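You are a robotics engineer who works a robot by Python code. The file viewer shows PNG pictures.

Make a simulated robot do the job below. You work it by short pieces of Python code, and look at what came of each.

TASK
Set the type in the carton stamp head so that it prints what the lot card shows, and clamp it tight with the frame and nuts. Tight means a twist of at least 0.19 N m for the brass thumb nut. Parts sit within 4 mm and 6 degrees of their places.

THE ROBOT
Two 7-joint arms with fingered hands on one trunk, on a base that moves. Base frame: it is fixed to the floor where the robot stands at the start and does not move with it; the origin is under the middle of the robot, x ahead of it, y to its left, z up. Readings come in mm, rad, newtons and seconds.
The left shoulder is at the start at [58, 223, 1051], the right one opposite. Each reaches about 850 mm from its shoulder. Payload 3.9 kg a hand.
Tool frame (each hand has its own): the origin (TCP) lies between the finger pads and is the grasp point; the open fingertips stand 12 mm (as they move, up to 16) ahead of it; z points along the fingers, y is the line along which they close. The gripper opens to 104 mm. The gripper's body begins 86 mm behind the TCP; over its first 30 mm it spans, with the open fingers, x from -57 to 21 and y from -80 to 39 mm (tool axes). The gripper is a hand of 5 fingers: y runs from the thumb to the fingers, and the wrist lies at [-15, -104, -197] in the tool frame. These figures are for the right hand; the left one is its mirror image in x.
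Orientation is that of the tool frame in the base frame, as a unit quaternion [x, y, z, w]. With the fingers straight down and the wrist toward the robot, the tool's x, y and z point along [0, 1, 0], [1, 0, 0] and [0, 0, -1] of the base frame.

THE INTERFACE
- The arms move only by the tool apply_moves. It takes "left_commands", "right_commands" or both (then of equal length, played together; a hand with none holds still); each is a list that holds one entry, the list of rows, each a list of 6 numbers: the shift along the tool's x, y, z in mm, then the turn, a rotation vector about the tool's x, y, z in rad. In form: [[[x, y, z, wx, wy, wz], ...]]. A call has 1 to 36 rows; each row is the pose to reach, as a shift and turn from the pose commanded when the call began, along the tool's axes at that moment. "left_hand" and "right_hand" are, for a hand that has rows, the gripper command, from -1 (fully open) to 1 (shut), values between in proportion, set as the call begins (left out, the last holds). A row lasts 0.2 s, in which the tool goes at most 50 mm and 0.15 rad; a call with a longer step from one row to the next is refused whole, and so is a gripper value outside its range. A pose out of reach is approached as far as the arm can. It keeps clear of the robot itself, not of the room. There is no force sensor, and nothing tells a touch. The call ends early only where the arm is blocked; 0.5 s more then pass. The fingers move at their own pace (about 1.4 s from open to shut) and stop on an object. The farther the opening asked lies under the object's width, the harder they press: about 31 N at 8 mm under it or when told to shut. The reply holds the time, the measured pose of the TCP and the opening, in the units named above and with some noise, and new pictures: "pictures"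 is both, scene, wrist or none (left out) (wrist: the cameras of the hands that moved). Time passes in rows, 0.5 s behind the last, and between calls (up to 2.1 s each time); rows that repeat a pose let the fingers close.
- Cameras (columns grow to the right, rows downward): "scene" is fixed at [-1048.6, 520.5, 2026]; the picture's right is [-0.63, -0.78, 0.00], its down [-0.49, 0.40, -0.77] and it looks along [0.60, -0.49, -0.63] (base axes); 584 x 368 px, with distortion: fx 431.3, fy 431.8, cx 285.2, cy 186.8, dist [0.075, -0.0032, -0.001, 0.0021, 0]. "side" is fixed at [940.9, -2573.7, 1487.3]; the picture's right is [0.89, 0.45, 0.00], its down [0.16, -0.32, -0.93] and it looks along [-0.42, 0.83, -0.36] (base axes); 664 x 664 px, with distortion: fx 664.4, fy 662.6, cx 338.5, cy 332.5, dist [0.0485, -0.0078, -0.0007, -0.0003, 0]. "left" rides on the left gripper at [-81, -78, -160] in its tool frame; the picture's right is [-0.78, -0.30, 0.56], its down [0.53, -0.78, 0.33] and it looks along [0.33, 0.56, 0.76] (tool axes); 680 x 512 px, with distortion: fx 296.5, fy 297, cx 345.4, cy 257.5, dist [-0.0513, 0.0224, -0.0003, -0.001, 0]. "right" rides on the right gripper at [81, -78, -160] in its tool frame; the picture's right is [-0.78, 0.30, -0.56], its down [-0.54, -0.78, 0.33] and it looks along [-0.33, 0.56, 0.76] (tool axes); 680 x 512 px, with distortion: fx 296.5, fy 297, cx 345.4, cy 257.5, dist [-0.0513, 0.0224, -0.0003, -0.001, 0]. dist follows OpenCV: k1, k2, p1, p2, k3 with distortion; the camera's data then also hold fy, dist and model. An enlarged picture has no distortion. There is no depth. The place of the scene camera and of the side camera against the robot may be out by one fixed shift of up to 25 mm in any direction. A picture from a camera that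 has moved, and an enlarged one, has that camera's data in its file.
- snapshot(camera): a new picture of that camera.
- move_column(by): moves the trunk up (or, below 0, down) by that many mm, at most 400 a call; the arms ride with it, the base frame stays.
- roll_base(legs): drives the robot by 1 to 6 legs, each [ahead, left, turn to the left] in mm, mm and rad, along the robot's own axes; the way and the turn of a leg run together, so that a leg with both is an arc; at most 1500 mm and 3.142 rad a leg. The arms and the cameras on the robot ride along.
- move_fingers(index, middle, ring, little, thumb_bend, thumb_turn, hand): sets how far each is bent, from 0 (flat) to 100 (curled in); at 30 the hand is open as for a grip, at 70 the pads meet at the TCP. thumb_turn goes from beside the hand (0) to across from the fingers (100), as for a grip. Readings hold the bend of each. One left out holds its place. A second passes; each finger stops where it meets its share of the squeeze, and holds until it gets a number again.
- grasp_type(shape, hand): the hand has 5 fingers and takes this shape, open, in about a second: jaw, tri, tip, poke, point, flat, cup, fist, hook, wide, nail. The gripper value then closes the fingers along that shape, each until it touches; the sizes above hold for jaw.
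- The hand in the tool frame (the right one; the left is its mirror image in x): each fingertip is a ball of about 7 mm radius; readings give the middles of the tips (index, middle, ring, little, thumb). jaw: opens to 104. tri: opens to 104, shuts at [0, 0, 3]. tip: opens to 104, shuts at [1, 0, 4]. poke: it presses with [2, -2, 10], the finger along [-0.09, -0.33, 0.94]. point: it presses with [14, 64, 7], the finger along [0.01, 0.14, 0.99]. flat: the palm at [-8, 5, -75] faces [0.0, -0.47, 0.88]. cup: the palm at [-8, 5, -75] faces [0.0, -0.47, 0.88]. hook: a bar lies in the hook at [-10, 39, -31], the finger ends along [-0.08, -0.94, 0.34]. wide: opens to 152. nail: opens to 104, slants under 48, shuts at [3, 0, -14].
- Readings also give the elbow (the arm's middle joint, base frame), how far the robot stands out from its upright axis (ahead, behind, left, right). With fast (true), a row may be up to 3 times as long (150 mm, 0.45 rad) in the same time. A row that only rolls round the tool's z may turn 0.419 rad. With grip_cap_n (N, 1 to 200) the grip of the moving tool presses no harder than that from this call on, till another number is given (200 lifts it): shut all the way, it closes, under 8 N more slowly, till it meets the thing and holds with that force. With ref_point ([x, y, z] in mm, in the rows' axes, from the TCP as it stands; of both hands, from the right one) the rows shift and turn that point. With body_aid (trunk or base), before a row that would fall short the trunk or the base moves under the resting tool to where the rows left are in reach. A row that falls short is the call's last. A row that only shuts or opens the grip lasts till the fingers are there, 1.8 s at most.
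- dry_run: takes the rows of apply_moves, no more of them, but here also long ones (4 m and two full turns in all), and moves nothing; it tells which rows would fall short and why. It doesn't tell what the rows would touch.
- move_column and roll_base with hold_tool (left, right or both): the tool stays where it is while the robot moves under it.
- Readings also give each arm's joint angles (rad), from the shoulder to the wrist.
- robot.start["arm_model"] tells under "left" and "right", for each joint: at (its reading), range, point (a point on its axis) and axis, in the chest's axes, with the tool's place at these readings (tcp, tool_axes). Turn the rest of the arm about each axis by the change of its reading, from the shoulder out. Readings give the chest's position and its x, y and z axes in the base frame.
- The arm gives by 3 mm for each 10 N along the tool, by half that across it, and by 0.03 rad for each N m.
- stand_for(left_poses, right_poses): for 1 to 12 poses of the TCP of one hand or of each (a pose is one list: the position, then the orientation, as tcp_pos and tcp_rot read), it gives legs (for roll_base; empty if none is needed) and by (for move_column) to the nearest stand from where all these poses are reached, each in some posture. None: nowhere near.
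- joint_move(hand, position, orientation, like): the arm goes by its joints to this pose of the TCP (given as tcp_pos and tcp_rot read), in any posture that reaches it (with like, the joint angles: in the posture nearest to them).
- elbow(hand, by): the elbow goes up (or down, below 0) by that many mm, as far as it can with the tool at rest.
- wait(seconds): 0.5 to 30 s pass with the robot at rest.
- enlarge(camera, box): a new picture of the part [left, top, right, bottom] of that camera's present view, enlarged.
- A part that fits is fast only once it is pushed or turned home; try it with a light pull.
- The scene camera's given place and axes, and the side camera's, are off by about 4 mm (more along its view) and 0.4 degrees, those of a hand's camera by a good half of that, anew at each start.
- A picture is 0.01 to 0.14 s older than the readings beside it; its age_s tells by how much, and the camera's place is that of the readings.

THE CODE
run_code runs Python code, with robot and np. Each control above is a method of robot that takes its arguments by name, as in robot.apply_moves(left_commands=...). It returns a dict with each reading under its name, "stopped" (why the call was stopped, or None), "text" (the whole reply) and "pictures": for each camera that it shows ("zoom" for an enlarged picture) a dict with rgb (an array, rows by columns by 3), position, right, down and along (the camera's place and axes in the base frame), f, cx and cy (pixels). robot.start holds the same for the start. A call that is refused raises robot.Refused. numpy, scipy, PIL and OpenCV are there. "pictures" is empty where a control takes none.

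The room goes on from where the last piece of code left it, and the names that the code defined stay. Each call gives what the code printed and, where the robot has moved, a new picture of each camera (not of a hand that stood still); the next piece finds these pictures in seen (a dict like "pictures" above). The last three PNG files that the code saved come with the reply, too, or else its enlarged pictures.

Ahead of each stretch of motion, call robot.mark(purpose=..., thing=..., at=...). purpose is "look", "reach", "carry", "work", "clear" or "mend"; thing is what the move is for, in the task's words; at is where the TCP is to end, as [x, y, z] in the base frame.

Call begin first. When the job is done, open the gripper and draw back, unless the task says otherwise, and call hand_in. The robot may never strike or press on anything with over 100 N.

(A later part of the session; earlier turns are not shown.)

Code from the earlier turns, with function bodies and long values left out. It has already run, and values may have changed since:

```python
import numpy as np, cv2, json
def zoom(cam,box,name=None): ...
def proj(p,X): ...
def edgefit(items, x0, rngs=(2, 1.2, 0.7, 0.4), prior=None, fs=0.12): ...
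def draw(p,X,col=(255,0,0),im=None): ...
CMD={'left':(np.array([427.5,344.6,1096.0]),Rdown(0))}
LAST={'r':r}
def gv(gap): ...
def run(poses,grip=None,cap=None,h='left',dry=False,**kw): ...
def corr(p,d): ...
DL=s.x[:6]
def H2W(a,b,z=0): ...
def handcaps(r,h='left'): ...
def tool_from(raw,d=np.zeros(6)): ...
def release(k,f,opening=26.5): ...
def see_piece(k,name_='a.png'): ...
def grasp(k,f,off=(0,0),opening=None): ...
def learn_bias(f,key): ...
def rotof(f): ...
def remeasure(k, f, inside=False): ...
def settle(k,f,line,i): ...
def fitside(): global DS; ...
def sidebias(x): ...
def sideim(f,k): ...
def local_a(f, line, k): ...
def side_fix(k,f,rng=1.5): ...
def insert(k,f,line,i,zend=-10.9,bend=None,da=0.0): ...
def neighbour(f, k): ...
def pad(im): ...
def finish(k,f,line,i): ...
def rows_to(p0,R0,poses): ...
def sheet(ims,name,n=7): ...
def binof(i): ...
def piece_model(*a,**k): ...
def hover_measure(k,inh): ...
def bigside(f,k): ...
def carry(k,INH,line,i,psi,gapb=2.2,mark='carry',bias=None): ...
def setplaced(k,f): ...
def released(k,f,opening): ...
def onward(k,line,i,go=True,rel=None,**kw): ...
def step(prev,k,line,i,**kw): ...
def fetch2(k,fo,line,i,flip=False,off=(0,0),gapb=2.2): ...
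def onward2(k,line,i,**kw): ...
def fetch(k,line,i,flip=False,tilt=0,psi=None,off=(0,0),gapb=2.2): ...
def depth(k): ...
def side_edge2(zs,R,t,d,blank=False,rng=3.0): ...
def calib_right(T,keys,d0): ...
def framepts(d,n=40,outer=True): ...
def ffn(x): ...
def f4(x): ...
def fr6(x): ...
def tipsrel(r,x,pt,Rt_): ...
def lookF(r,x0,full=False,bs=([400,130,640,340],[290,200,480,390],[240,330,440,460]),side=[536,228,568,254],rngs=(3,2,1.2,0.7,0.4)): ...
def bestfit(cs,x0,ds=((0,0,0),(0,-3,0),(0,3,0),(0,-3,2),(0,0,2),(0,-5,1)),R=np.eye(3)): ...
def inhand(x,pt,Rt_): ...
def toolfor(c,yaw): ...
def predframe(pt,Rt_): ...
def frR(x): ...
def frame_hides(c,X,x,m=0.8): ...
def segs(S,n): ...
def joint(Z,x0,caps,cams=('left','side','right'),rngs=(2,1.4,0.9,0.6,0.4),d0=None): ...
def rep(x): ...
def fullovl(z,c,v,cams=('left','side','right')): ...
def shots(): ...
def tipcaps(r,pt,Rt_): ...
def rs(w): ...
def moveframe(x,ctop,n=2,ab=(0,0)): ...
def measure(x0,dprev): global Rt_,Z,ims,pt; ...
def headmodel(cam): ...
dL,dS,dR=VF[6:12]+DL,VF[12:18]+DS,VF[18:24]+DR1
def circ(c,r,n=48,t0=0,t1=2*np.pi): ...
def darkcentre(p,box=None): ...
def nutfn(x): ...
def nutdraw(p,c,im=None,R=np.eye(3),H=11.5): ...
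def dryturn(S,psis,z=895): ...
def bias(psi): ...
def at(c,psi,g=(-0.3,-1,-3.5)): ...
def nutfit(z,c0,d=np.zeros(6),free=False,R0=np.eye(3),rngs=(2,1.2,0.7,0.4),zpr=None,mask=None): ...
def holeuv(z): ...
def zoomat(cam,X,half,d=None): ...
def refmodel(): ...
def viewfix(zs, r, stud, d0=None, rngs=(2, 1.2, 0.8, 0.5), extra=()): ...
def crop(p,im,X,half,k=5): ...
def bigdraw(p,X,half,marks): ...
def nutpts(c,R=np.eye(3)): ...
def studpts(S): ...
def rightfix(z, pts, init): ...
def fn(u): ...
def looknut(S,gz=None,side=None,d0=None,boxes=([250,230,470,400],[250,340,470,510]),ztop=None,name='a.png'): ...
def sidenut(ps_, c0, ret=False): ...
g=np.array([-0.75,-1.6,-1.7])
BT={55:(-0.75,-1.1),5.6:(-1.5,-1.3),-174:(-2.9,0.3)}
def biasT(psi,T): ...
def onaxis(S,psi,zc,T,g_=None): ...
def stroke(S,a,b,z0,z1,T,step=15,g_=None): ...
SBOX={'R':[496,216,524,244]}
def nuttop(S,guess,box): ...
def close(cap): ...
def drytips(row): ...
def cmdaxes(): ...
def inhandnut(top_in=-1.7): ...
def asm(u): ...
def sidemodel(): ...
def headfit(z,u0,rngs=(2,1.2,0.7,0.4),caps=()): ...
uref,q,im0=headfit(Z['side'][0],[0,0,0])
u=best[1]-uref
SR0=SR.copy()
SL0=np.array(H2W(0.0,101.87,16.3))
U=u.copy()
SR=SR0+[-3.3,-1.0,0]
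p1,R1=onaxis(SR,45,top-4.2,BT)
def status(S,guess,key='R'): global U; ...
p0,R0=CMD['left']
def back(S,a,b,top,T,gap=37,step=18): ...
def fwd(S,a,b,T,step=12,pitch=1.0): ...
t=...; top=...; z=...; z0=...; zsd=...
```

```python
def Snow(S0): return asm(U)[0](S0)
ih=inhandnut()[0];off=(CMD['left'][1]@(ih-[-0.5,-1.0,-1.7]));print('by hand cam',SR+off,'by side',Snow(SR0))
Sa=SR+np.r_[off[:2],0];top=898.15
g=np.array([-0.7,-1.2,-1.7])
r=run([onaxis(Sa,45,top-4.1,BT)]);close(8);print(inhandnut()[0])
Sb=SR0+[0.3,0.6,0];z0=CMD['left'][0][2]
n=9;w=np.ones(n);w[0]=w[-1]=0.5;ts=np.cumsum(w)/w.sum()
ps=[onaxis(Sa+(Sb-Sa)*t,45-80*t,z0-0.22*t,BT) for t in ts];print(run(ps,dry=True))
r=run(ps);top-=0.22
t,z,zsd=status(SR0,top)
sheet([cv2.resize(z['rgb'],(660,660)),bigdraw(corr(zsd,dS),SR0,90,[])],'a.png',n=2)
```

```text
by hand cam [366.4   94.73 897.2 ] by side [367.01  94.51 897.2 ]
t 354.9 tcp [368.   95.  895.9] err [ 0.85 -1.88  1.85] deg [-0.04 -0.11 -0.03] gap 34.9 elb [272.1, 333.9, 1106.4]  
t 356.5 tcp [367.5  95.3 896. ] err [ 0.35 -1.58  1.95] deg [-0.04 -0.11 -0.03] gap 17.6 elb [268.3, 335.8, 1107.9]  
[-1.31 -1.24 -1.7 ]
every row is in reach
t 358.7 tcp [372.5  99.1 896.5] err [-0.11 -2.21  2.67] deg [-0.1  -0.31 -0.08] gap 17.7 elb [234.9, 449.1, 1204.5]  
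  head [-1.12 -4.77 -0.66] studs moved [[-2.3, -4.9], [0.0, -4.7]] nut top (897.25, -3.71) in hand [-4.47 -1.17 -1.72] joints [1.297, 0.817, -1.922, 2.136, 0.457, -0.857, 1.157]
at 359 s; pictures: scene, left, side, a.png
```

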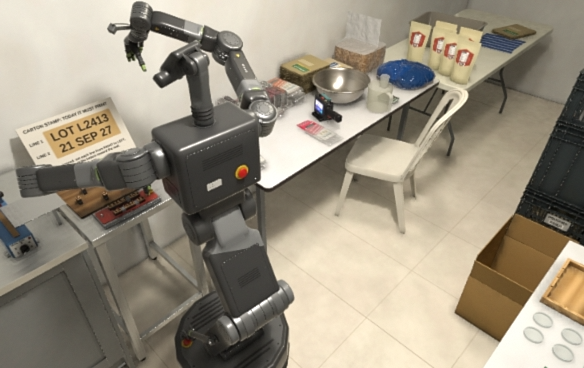

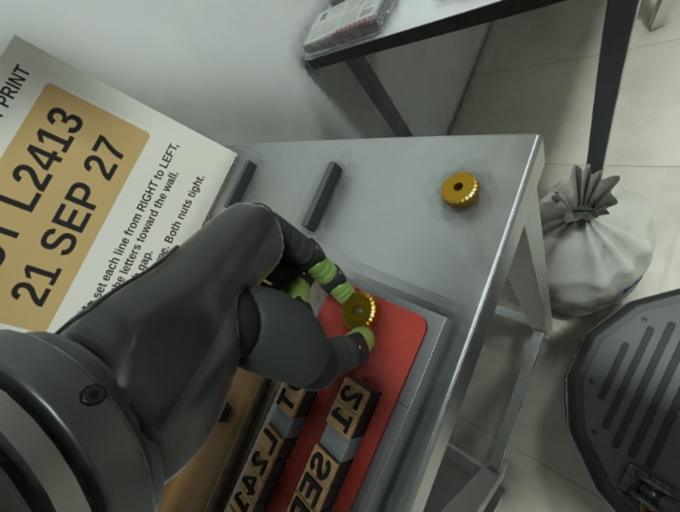

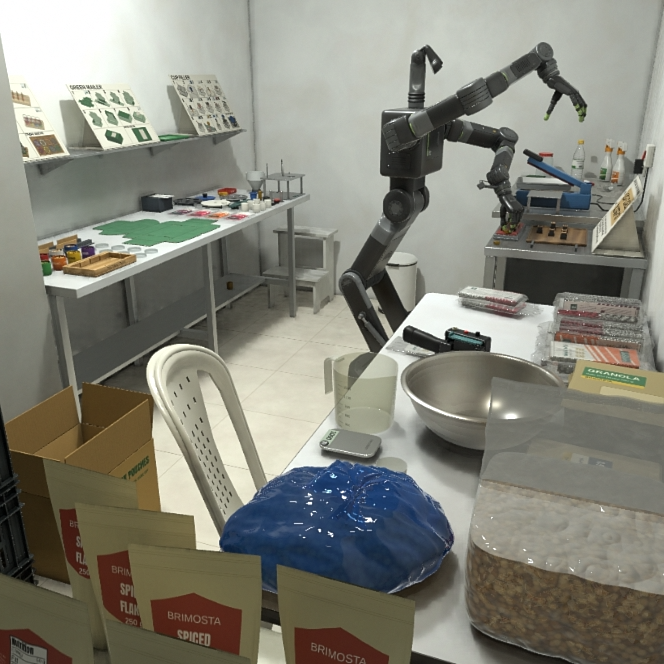

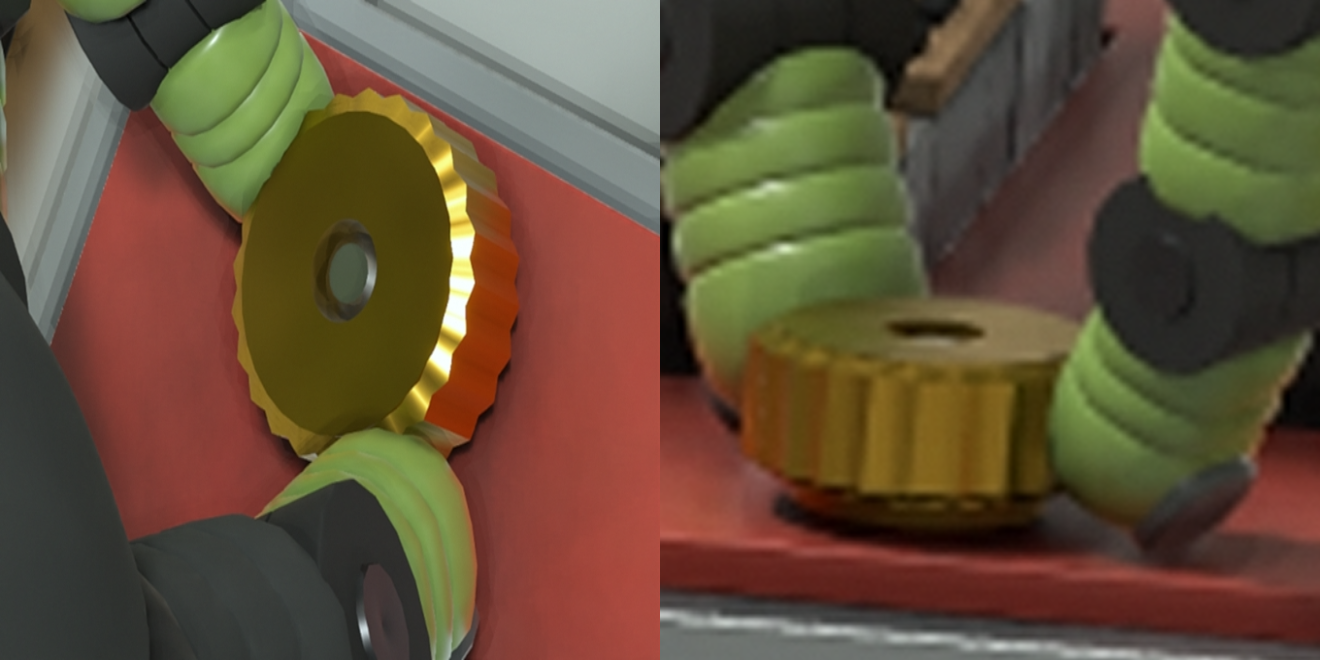

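```python
def studdepth(z,S):
    # how far the stud's flat tip lies below the nut's top face, from the hand camera
    p=corr(z,DL);pt,Rt_=tool_from(z);x,q,im=nutfit(z,pt+Rt_@inh0,rngs=(2.5,1.5,0.8,0.4),zpr=(pt[2]+1.7,0.3))
    best=None
    for h0 in (-3,-2,-1,0,0.7):
        fn=lambda h:circ(x+[0,0,h[0]],h[1],40);h,q=edgefit([(p,fn)],[h0,2.05],rngs=(0.5,0.3),prior=lambda h:[(h[1]-2.05)*2],fs=0.05)
        if best is None or q['n']*q['inl']/(0.02+q['med'])>best[0]: best=(q['n']*q['inl']/(0.02+q['med']),h,q,draw(p,fn(h)[0],(0,255,255),im))
    return best[1:]
SR=Sa+[0.3,0.0,0];BT[75]=(-0.6,-1.0)
p0,R0=CMD['left'];pc,_=onaxis(SR,-35,p0[2],BT)
ps=[(p0+(pc-p0)*0.7,R0),(pc,R0)]+stroke(SR,-35,75,p0[2],top-4.1,BT,step=18);print(run(ps,dry=True))
r=run(ps,grip=gv(37));t,z,zsd=status(SR,top)
inh0=inhandnut()[0];h,q,im=studdepth(z,SR);print(h,q)
z0=CMD['left'][0][2];print(run(stroke(SR,75,-35,z0,z0-0.3,BT,step=14),dry=True))
sheet([cv2.resize(im,(660,660)),bigdraw(corr(zsd,dS),SR,90,[(nutpts(np.r_[SR[:2],t]),(255,0,0)),(circ(np.r_[SR[:2],885.05],9)[0],(0,255,255))])],'a.png',n=2)
```

```text
every row is in reach
t 361.2 tcp [366.5  96.3 897.4] err [-0.43 -0.77  3.57] deg [-0.14 -0.21  0.07] gap 38.8 elb [306.7, 297.5, 1159.4]  
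  head [-1.19 -5.01 -0.61] studs moved [[-2.3, -5.1], [-0.1, -4.9]] nut top (897.99, -0.06) in hand [-1.24 -2.27 -1.7 ] joints [1.204, 0.283, -1.751, 1.792, 0.988, -2.012, 2.869]
[-0.76  1.99] {'n': 33, 'med': 0.009, 'inl': 1.0}
every row is in reach
at 361 s; pictures: scene, left, side, a.png
```

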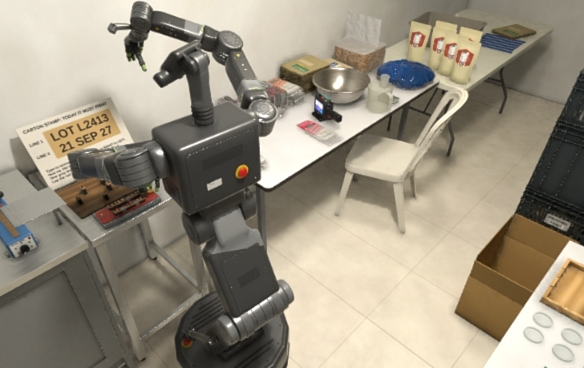

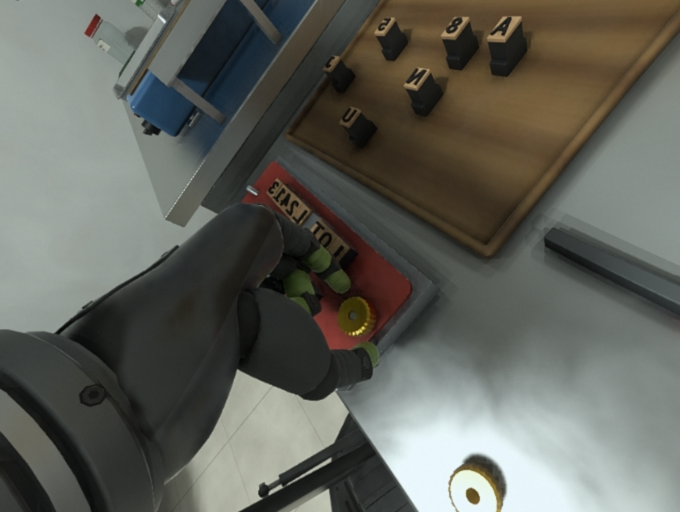

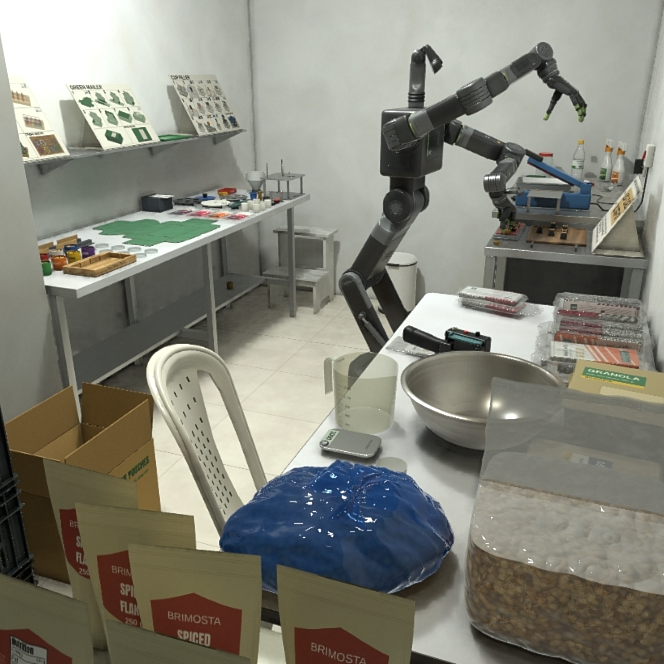

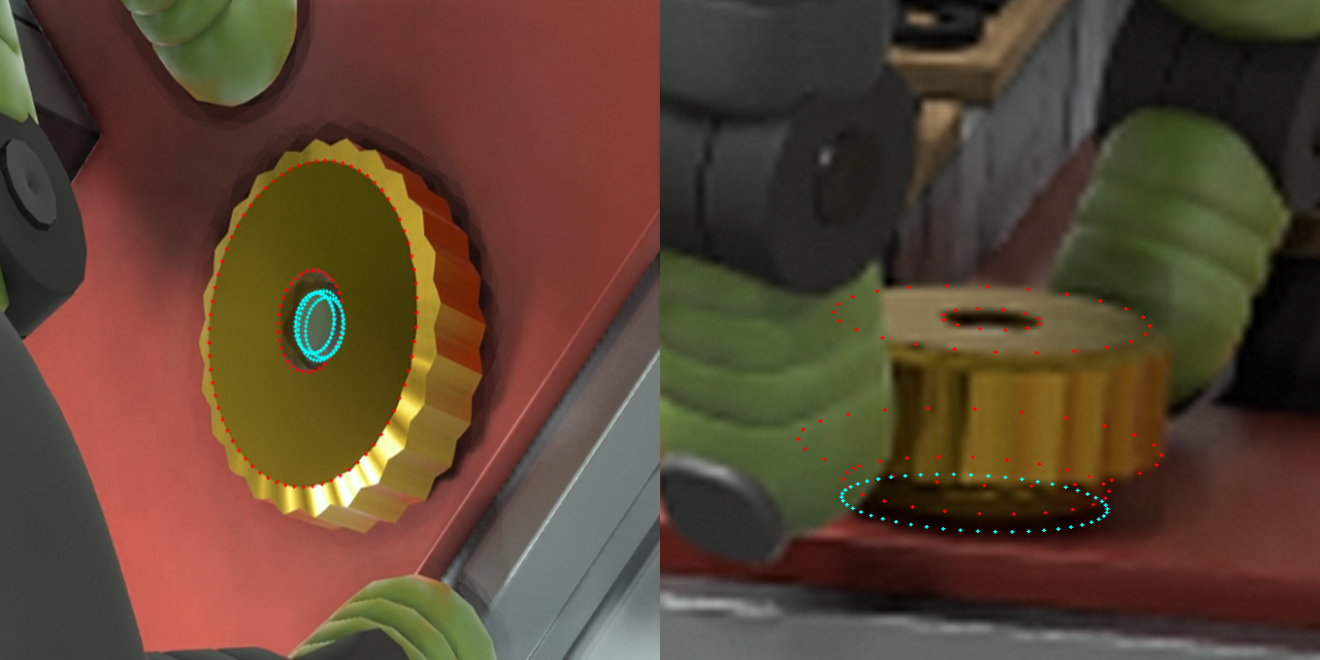

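```python
def studdepth(z):
    p=corr(z,DL);pt,Rt_=tool_from(z);x,q,im=nutfit(z,pt+Rt_@inh0,rngs=(2.5,1.5,0.8,0.4),zpr=(pt[2]+1.7,0.3))
    best=None
    for h0 in (-2.5,-1.7,-1,-0.4,0.2,0.8,1.4):
        fn=lambda h:circ(x+[0,0,h[0]],h[1],40);h,q=edgefit([(p,fn)],[h0,2.0],rngs=(0.5,0.3),prior=lambda h:[(h[1]-2.0)*2],fs=0.05)
        s=q['n']*q['inl']/(0.02+q['med'])
        if best is None or s>best[0]: best=(s,h,q,draw(p,fn(h)[0],(0,255,255),im.copy()))
    return best[1:]
dep=-0.76;ims=[]
for k in range(4):
    close(8);fwd(SR,75,-35,BT,step=14);top-=0.305
    back(SR,-35,75,top,BT);t,z,zsd=status(SR,top);inh0=inhandnut()[0];h,q,im=studdepth(z);ims.append(im)
    print('  stud tip',h,q,'gain',round(h[0]-dep,2));gain=h[0]-dep;dep=h[0]
    if gain<0.18 or np.linalg.norm((inh0-g)[:2])>2.2: break
sheet([cv2.resize(i,(660,500)) for i in ims]+[cv2.resize(bigdraw(corr(zsd,dS),SR,90,[])[100:600],(660,500))],'a.png',n=2)
```

```text
t 363.2 tcp [365.8  95.4 896.1] err [-1.13 -1.67  2.27] deg [0.01 0.11 0.07] gap 20.5 elb [307.0, 292.6, 1156.5]  
t 365.5 tcp [369.7  95.7 896.8] err [0.02 0.08 3.28] deg [ 0.   -0.26  0.03] gap 20.1 elb [266.4, 424.4, 1255.1]  
t 368.7 tcp [366.2  95.1 895.7] err [-0.73 -1.97  2.28] deg [-0.23  0.03  0.07] gap 36.4 elb [310.8, 290.8, 1165.6]  
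  head [-1.14 -5.22 -0.61] studs moved [[-2.2, -5.3], [-0.1, -5.1]] nut top (897.79, 0.03) in hand [-1.36 -1.38 -1.69] joints [1.237, 0.278, -1.784, 1.798, 1.025, -1.984, 2.894]
  stud tip [-0.47  1.99] {'n': 38, 'med': 0.011, 'inl': 0.97} gain 0.29
t 370.3 tcp [366.7  95.3 895.9] err [-0.23 -1.77  2.48] deg [-0.11  0.01 -0.06] gap 18.4 elb [311.5, 291.7, 1167.7]  
t 372.6 tcp [370.4  95.9 896.4] err [0.72 0.28 3.28] deg [ 0.   -0.26  0.28] gap 19.6 elb [264.6, 422.5, 1251.8]  
t 375.9 tcp [365.5  95.7 896.4] err [-1.43 -1.37  3.28] deg [-0.13 -0.1   0.18] gap 36.9 elb [314.7, 293.6, 1169.5]  
  head [-1.23 -5.06 -0.7 ] studs moved [[-2.5, -5.2], [0.0, -4.9]] nut top (897.56, 0.04) in hand [-0.93 -1.86 -1.7 ] joints [1.243, 0.274, -1.792, 1.791, 1.031, -1.977, 2.896]
  stud tip [-0.14  1.99] {'n': 38, 'med': 0.011, 'inl': 1.0} gain 0.33
t 377.3 tcp [365.6  96.1 896.6] err [-1.33 -0.97  3.48] deg [-0.03 -0.23  0.18] gap 16.3 elb [314.7, 293.6, 1169.5]  
t 380.1 tcp [369.3  94.8 896.1] err [-0.38 -0.82  3.29] deg [-0.3  -0.16  0.03] gap 16.5 elb [268.9, 424.1, 1252.5]  
t 383.1 tcp [366.9  96.9 895.4] err [-0.03 -0.17  2.58] deg [ 0.07 -0.36  0.3 ] gap 36.6 elb [310.8, 294.5, 1163.7]  
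  head [-1.17 -5.33 -0.65] studs moved [[-2.3, -5.4], [-0.0, -5.2]] nut top (897.27, -0.1) in hand [-1.28 -1.97 -1.7 ] joints [1.227, 0.276, -1.778, 1.794, 1.012, -1.995, 2.894]
  stud tip [0.16 1.99] {'n': 35, 'med': 0.012, 'inl': 0.97} gain 0.29
t 384.9 tcp [367.6  98.5 896.6] err [0.67 1.43 3.78] deg [ 0.31 -0.27  0.3 ] gap 16.3 elb [308.4, 295.2, 1165.6]  
t 387.2 tcp [372.1  95.9 897.2] err [2.42 0.28 4.69] deg [-0.25 -0.26  0.54] gap 16.2 elb [269.6, 421.5, 1251.8]  
t 390.3 tcp [366.9  94.8 896. ] err [-0.03 -2.27  3.49] deg [ 0.08 -0.24  0.05] gap 36.8 elb [310.5, 293.4, 1161.4]  
  head [-1.47 -5.52 -0.83] studs moved [[-2.9, -5.6], [-0.0, -5.4]] nut top (899.89, -3.17) in hand [-0.78 -1.59 -1.7 ] joints [1.229, 0.272, -1.782, 1.792, 1.012, -1.993, 2.89]
  stud tip [0.46 2.  ] {'n': 34, 'med': 0.012, 'inl': 0.97} gain 0.31
at 390 s; pictures: scene, side, a.png
```

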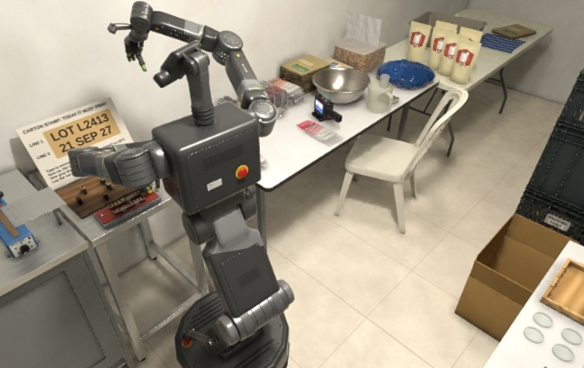

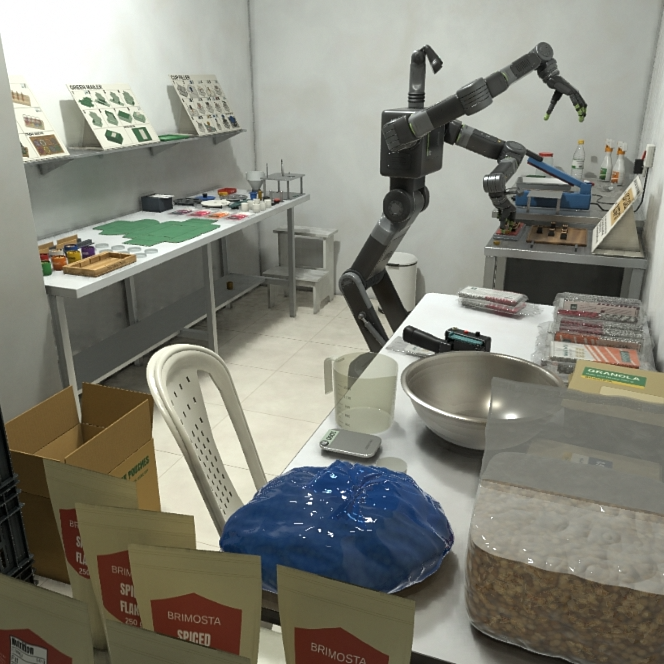

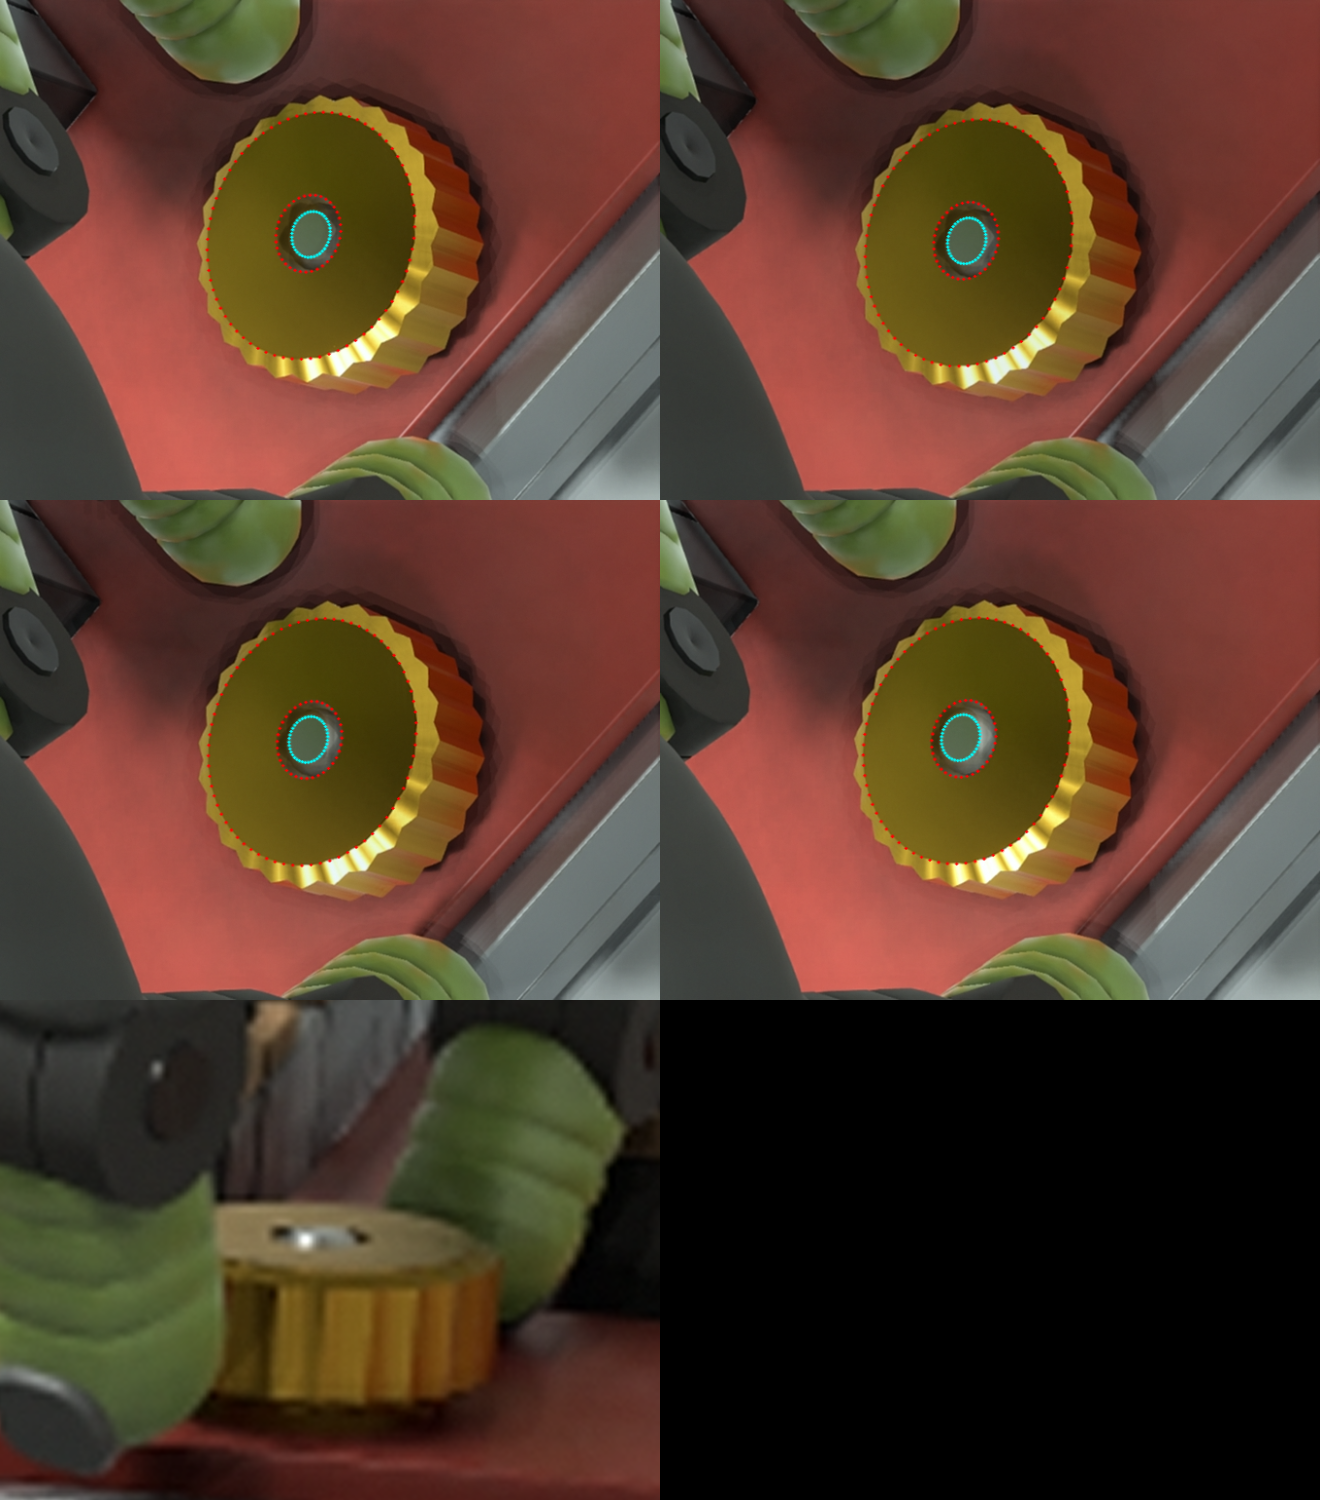

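```python
SR=SR+[-0.4,-0.3,0];ims=[]
def backz(S,a,b,zc,T,gap=37,step=18): return back(S,a,b,zc+4.2,T,gap,step)
ZC=893.3
r=run([onaxis(SR,75,ZC,BT)])
for k in range(3):
    close(8);fwd(SR,75,-35,BT,step=14,pitch=0)
    inh0=inhandnut(-1.0)[0];zf=zoom('left',[310,282,400,350]);h,q,im=studdepth(zf);ims.append(im)
    print('  stud tip',h,q,'gain',round(h[0]-dep,2),'in hand',inh0);gain=h[0]-dep;dep=h[0]
    t,z,zsd=status(SR,896.5)
    if gain<0.24: break
    backz(SR,-35,75,ZC,BT)
sheet([cv2.resize(i,(660,500)) for i in ims]+[cv2.resize(bigdraw(corr(zsd,dS),SR,90,[])[100:600],(660,500))],'a.png',n=2)
```

```text
t 390.8 tcp [366.5  95.  895.9] err [-0.03 -1.77  2.6 ] deg [ 0.08 -0.24  0.05] gap 36.6 elb [312.1, 291.6, 1170.1]  
t 392.6 tcp [365.4  96.2 897.2] err [-1.13 -0.57  3.9 ] deg [ 0.1  -0.13  0.05] gap 19.0 elb [312.1, 291.6, 1170.1]  
t 394.9 tcp [369.7  96.  896.5] err [0.42 0.68 3.2 ] deg [ 0.   -0.26 -0.08] gap 18.8 elb [268.9, 423.6, 1257.7]  
  stud tip [0.57 1.95] {'n': 23, 'med': 0.009, 'inl': 1.0} gain 0.11 in hand [-1.41 -1.07 -1.01]
  head [-1.46 -4.81 -0.88] studs moved [[-3.0, -5.0], [0.1, -4.7]] nut top (896.37, 1.84) in hand [-1.75 -1.43 -1.71] joints [1.541, 0.703, -2.222, 2.143, 0.372, -0.789, 1.445]
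at 395 s; pictures: scene, left, side, a.png
```

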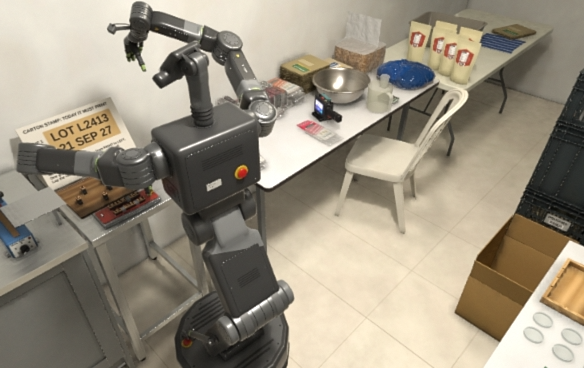

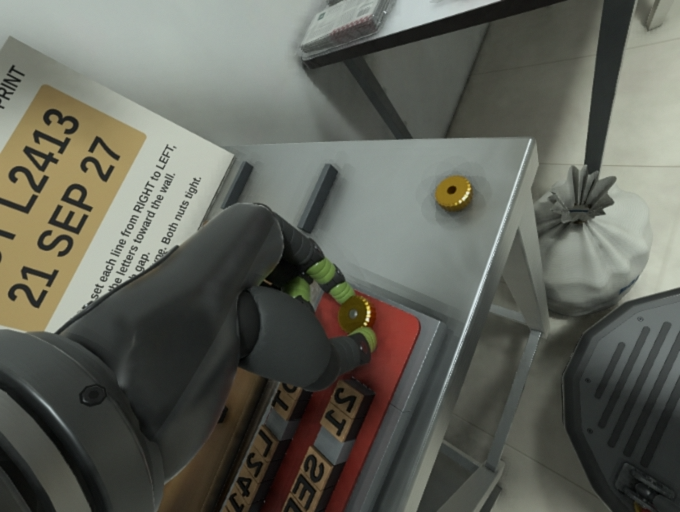

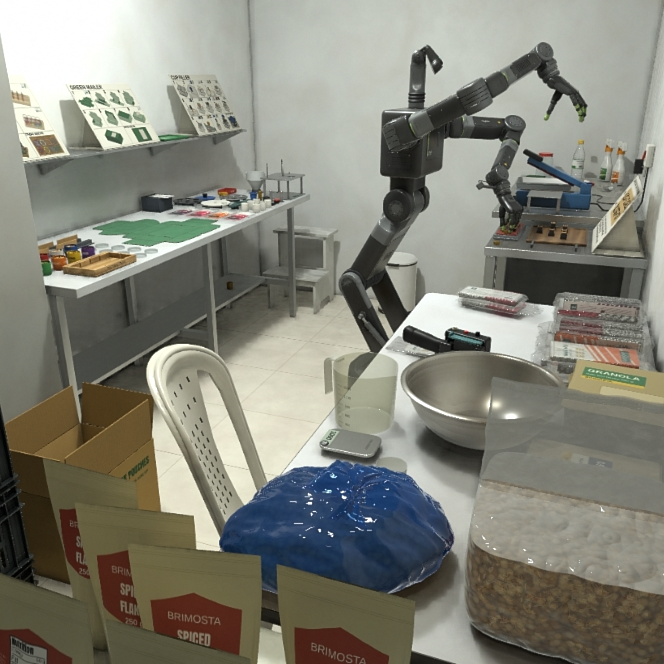

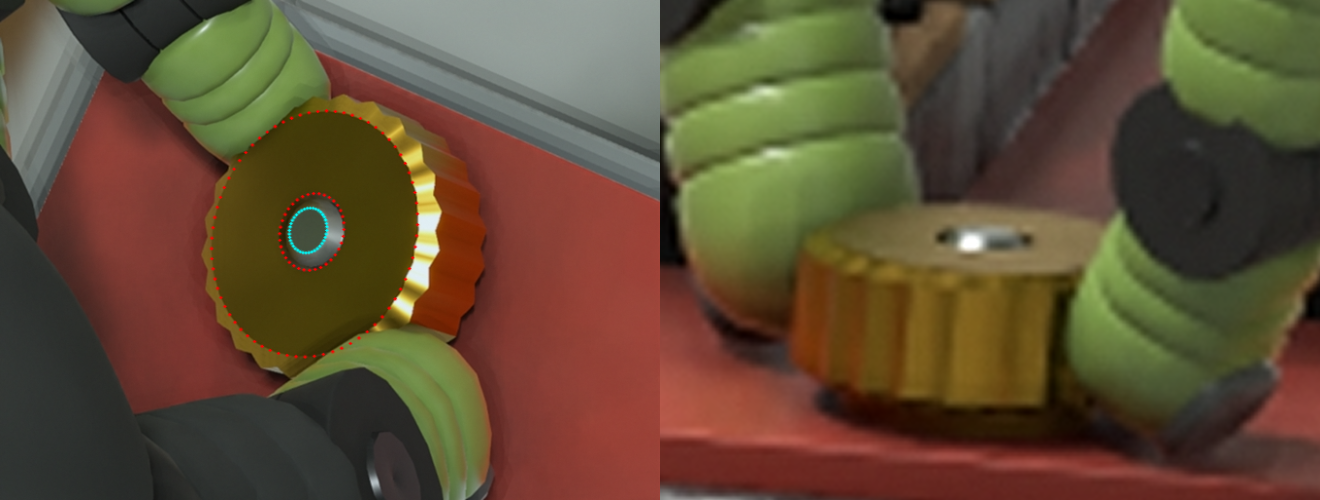

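```python
def teeth(z,top_in=-1.0,N=None,arcs=None):
    p=corr(z,DL);pt,Rt_=tool_from(z);x,q,im=nutfit(z,pt+Rt_@inh0,rngs=(2.5,1.5,0.8,0.4),zpr=(pt[2]-top_in,0.3))
    az=np.arctan2(*(x-p['position'])[1::-1])   # far side, where the teeth stand against the red frame
    t=az+np.radians(np.linspace(-52,40,400));rs=np.linspace(11.2,13.2,41);f=p['rgb'].astype(np.float32)
    X=np.stack([rs[:,None]*np.cos(t),rs[:,None]*np.sin(t),0*rs[:,None]*t-1.2],-1)+x;uv=proj(p,X.reshape(-1,3)).reshape(41,400,2).astype(np.float32)
    W=cv2.remap(f,uv[...,0],uv[...,1],cv2.INTER_LINEAR);y=(W[...,1]-W[...,2])/(W.sum(2)+10);m=np.clip((y-0.06)/0.12,0,1).sum(0)*0.05
    m=m-np.polyval(np.polyfit(t-az,m,3),t-az);wn=np.hanning(400)
    if N is None: return {n:round(float(abs((m*wn*np.exp(-1j*n*t)).sum())),1) for n in range(20,33)},W
    c=(m*wn*np.exp(-1j*N*t)).sum();return round(float(np.degrees(-np.angle(c))/N%(360/N)),2),round(float(abs(c)),1)
a,W=teeth(zf);print(a,teeth(zf,N=24))
backz(SR,-35,35,ZC,BT);t,z,zsd=status(SR,896.5);inh0=inhandnut(-1.0)[0];h,q,im=studdepth(z);print(h,q,inh0)
a,W2=teeth(z);print(a,teeth(z,N=24));zopen=z
sheet([cv2.resize(im,(660,500)),cv2.resize(np.vstack([W,W2]).astype(np.uint8),(660,500))],'a.png',n=2)
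```

```text
{20: 11.6, 21: 14.9, 22: 17.9, 23: 20.0, 24: 21.1, 25: 21.1, 26: 20.0, 27: 18.0, 28: 15.3, 29: 12.4, 30: 9.5, 31: 6.9, 32: 5.1} (5.85, 21.1)
t 397.5 tcp [367.3  95.6 896.3] err [-0.26 -1.02  3.  ] deg [-0.11 -0.2   0.08] gap 37.7 elb [296.2, 339.4, 1169.8]  
  head [-1.46 -5.3  -0.88] studs moved [[-3.0, -5.4], [0.1, -5.2]] nut top (896.46, -0.0) in hand [-0.68 -0.92 -1.7 ] joints [1.241, 0.421, -1.869, 2.047, 0.63, -1.803, 2.339]
[0.2  1.93] {'n': 26, 'med': 0.018, 'inl': 1.0} [-0.27 -0.58 -1.  ]
{20: 12.6, 21: 16.4, 22: 19.4, 23: 21.1, 24: 21.2, 25: 19.6, 26: 16.6, 27: 12.8, 28: 8.8, 29: 5.3, 30: 2.5, 31: 0.7, 32: 0.3} (6.17, 21.2)
at 397 s; pictures: scene, left, side, a.png
```

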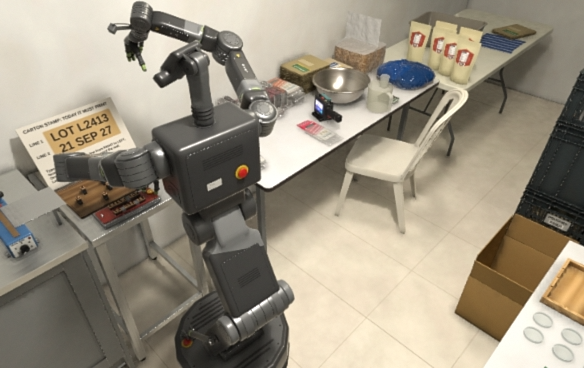

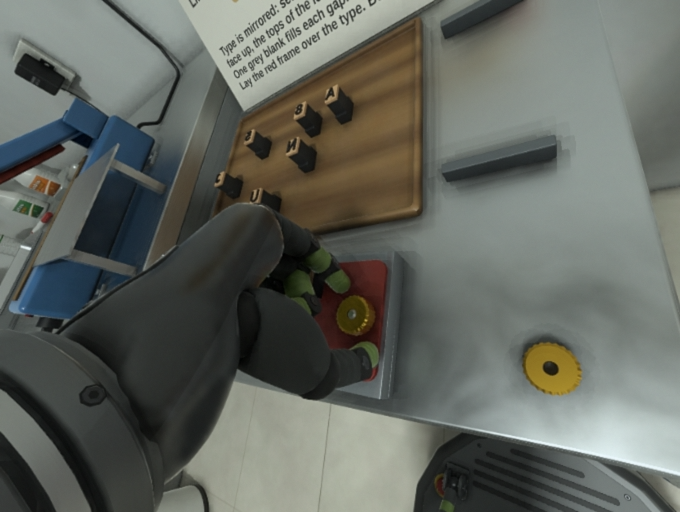

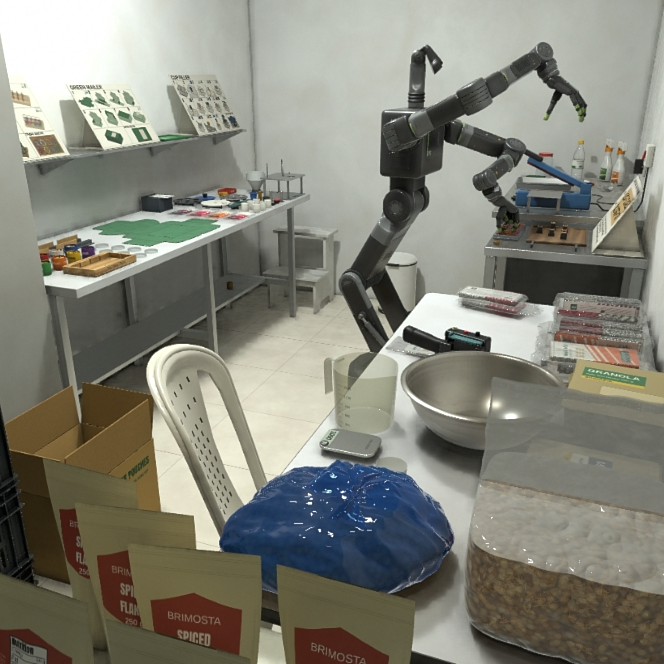

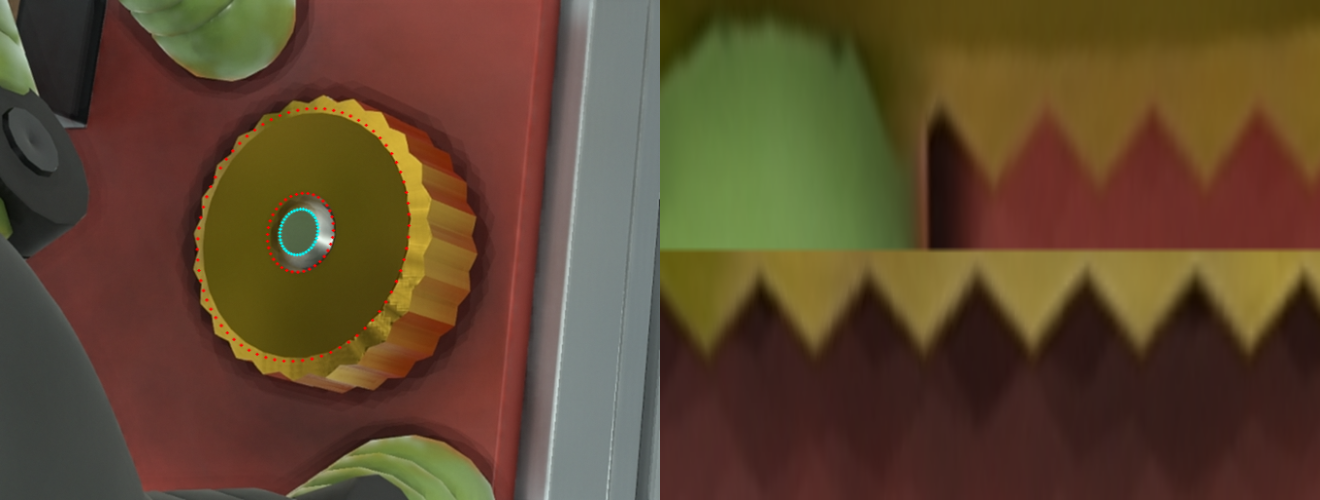

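```python
def nutxy(z,top_in=-1.0,guess=None):
    p=corr(z,DL);pt,Rt_=tool_from(z);c0=pt+Rt_@np.r_[(inh0 if guess is None else guess)[:2],top_in];best=None
    def fn(u):
        A,B=circ([u[0],u[1],c0[2]],10.69,90),circ([u[0],u[1],c0[2]],3.34,30);return np.r_[A[0],B[0]],np.r_[A[1],B[1]]
    for d in ((0,0),(1,0),(-1,0),(0,1),(0,-1),(1.5,1.5),(-1.5,1.5),(1.5,-1.5),(-1.5,-1.5)):
        u,q=edgefit([(p,fn)],c0[:2]+d,rngs=(1.0,0.6,0.35),fs=0.06);s=q['n']*q['inl']/(0.05+q['med'])
        if best is None or s>best[0]: best=(s,u,q)
    x=np.r_[best[1],c0[2]];return x,p,(x-pt)@Rt_,draw(p,fn(best[1])[0]),best[2]
def gauge(z,top_in=-1.0):
    x,p,ih,im,q=nutxy(z,top_in)
    az=np.arctan2(*(x-p['position'])[1::-1]);t=az+np.radians(np.linspace(-12,48,300));rs=np.linspace(11.0,13.2,45);f=p['rgb'].astype(np.float32)
    X=np.stack([rs[:,None]*np.cos(t),rs[:,None]*np.sin(t),0*rs[:,None]*t-1.2],-1)+x;uv=proj(p,X.reshape(-1,3)).reshape(45,300,2).astype(np.float32)
    W=cv2.remap(f,uv[...,0],uv[...,1],cv2.INTER_LINEAR);y=(W[...,1]-W[...,2])/(W.sum(2)+10);m=np.clip((y-0.06)/0.12,0,1).sum(0)*0.05
    m=m-np.polyval(np.polyfit(t-az,m,2),t-az);c=(m*np.hanning(300)*np.exp(-24j*t)).sum();ph=float(np.degrees(-np.angle(c))/24%15)
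    best=None
    for h0 in (-3,-2.3,-1.6,-1,-0.4,0.2,0.8):
        fn=lambda h:circ(x+[0,0,h[0]],h[1],40);h,q2=edgefit([(p,fn)],[h0,2.0],rngs=(0.5,0.3),prior=lambda h:[(h[1]-2.0)*2],fs=0.05)
        s=q2['n']*q2['inl']/(0.02+q2['med'])
        if best is None or s>best[0]: best=(s,h,draw(p,fn(h)[0],(0,255,255),im.copy()))
    return dict(ph=round(ph,2),amp=round(float(abs(c)),1),tip=round(float(best[1][0]),2),ih=ih.round(2),im=best[2],W=W.astype(np.uint8),fit=q)
def show(G_): return {k:G_[k] for k in('ph','amp','tip','ih','fit')}
print(show(gauge(zf)));G0=gauge(zopen);print(show(G0))
NB=[310,282,400,350]
r=close(200);G1=gauge(zoom('left',NB));print(show(G1),r['left_fingertips'])
zsd=zoom('side',SBOX['R'])
sheet([cv2.resize(G0['im'],(660,500)),cv2.resize(G1['im'],(660,500)),cv2.resize(np.vstack([G0['W'],G1['W']]),(660,500)),bigdraw(corr(zsd,dS),SR,110,[])[60:560]],'a.png',n=2)
```

```text
{'ph': 5.51, 'amp': 18.2, 'tip': 0.53, 'ih': array([-1.38, -1.06, -1.  ]), 'fit': {'n': 105, 'med': 0.038, 'inl': 0.93}}
{'ph': 6.23, 'amp': 16.2, 'tip': 0.58, 'ih': array([-0.55, -0.78, -1.  ]), 'fit': {'n': 107, 'med': 0.044, 'inl': 0.98}}
t 398.4 tcp [366.5  95.7 895.7] err [-1.06 -0.92  2.4 ] deg [-0.05 -0.1  -0.03] gap 17.8 elb [300.1, 338.9, 1172.0]  
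{'ph': 6.19, 'amp': 16.0, 'tip': 0.66, 'ih': array([-0.48, -0.21, -1.  ]), 'fit': {'n': 110, 'med': 0.026, 'inl': 1.0}} [[0.3, 17.5, 5.7], [8.1, -3.8, -46.3], [25.2, -7.2, -54.6], [36.6, -8.0, -62.0], [0.2, -19.1, 3.1]]
at 398 s; pictures: scene, left, side, a.png
```

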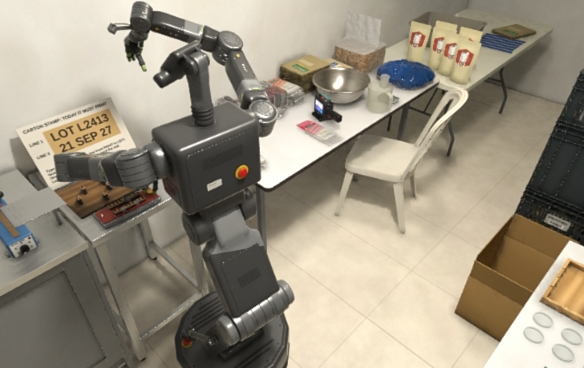

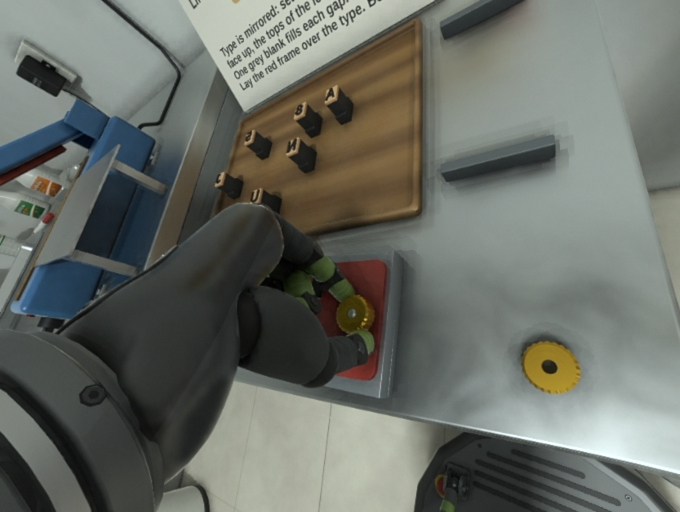

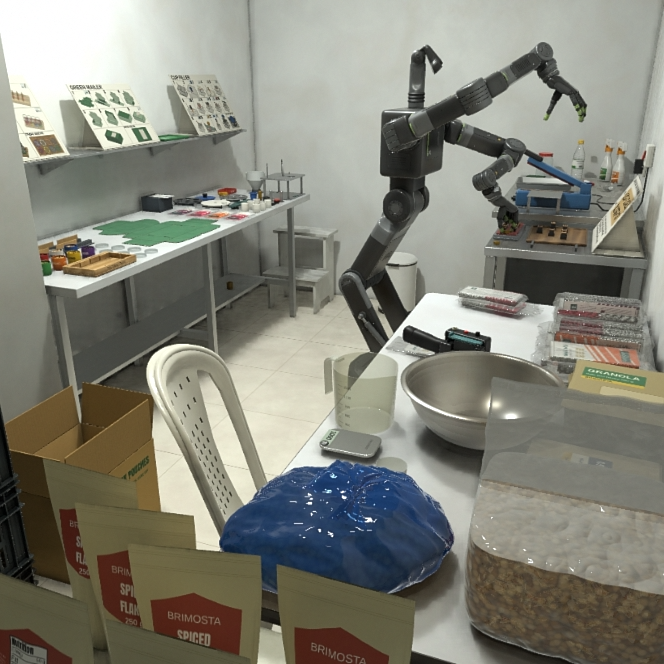

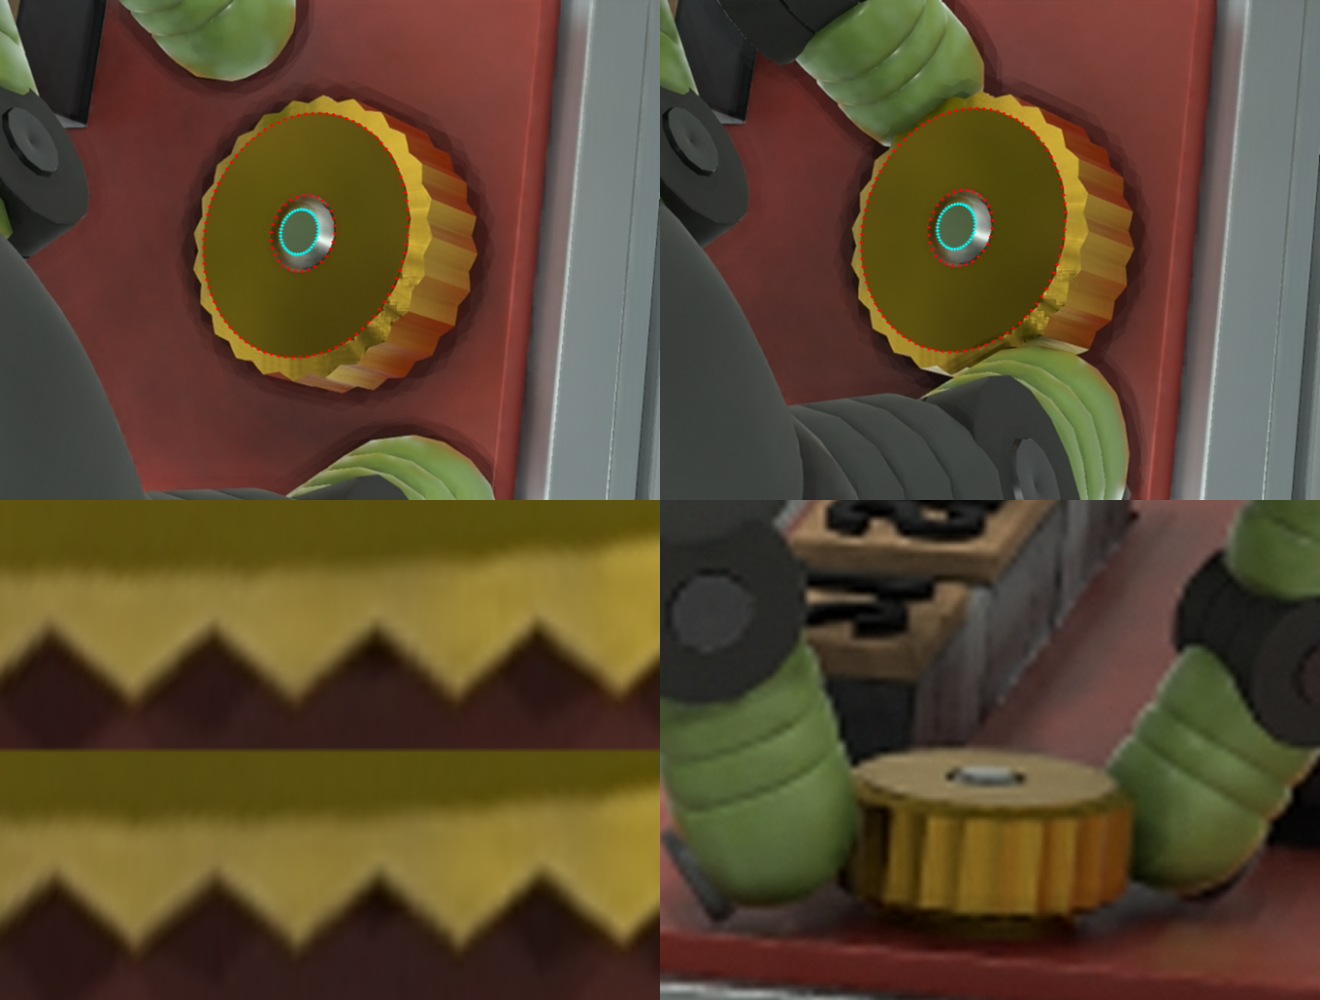

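```python
def tstep(S,psi0,dpsi,zc,T,key='R',Gp=None):
    ps=[onaxis(S,psi0+dpsi*f,zc,T) for f in (0.3,0.7,1.0)];r=run(ps)
    G_=gauge(zoom('left',NB));zsd=zoom('side',SBOX[key]);u,q,im=headfit(zsd,U+uref,caps=handcaps(r))
    turn=((Gp['ph']-G_['ph']+1.5)%15)-1.5
    print('  psi',psi0+dpsi,'nut turned',round(turn,1),'tip',G_['tip'],'in hand',G_['ih'],'head',(u-uref).round(2),'tips',r['left_fingertips'][0],r['left_fingertips'][4])
    G_['side']=zsd;G_['turn']=turn;G_['u']=u-uref;return G_
G1=gauge(zoom('left',NB));print(show(G1));Gs=[G1];psi=35
for k in range(3):
    G_=tstep(SR,psi,-12,ZC,BT,Gp=Gs[-1]);Gs.append(G_);psi-=12
    if abs(G_['u'][2]-U[2])>1.5: break
sheet([cv2.resize(G_['im'],(660,500)) for G_ in Gs],'a.png',n=2)
```

```text
{'ph': 6.18, 'amp': 16.2, 'tip': 0.58, 'ih': array([-0.47, -0.22, -1.  ]), 'fit': {'n': 108, 'med': 0.025, 'inl': 1.0}}
t 399.5 tcp [365.7  96.4 895.7] err [-2.44 -0.22  2.4 ] deg [0.16 0.03 0.26] gap 16.1 elb [297.5, 354.9, 1183.0]  
  psi 23 nut turned 0.7 tip 0.57 in hand [-2.72  0.45 -1.  ] head [-1.47 -4.83 -0.9 ] tips [-0.5, 16.4, 3.8] [-2.1, -16.0, 2.8]
t 400.6 tcp [366.5  99.2 895.6] err [-2.19  2.62  2.3 ] deg [ 0.19 -0.31  0.61] gap 16.1 elb [291.2, 371.8, 1199.2]  
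  psi 11 nut turned 5.5 tip -0.02 in hand [-0.76  0.12 -1.  ] head [-0.27 -6.54 -0.6 ] tips [-0.5, 16.4, 3.8] [-5.0, -16.1, 1.7]
t 401.7 tcp [368.5  98.4 896. ] err [-0.53  2.04  2.7 ] deg [ 0.16 -0.49  0.51] gap 16.4 elb [284.6, 388.6, 1209.7]  
  psi -1 nut turned 11.6 tip -0.23 in hand [-1.09 -0.33 -1.  ] head [-0.31 -6.61 -0.7 ] tips [-0.5, 16.4, 3.8] [-1.9, -15.3, 2.3]
at 402 s; pictures: scene, left, side, a.png
```

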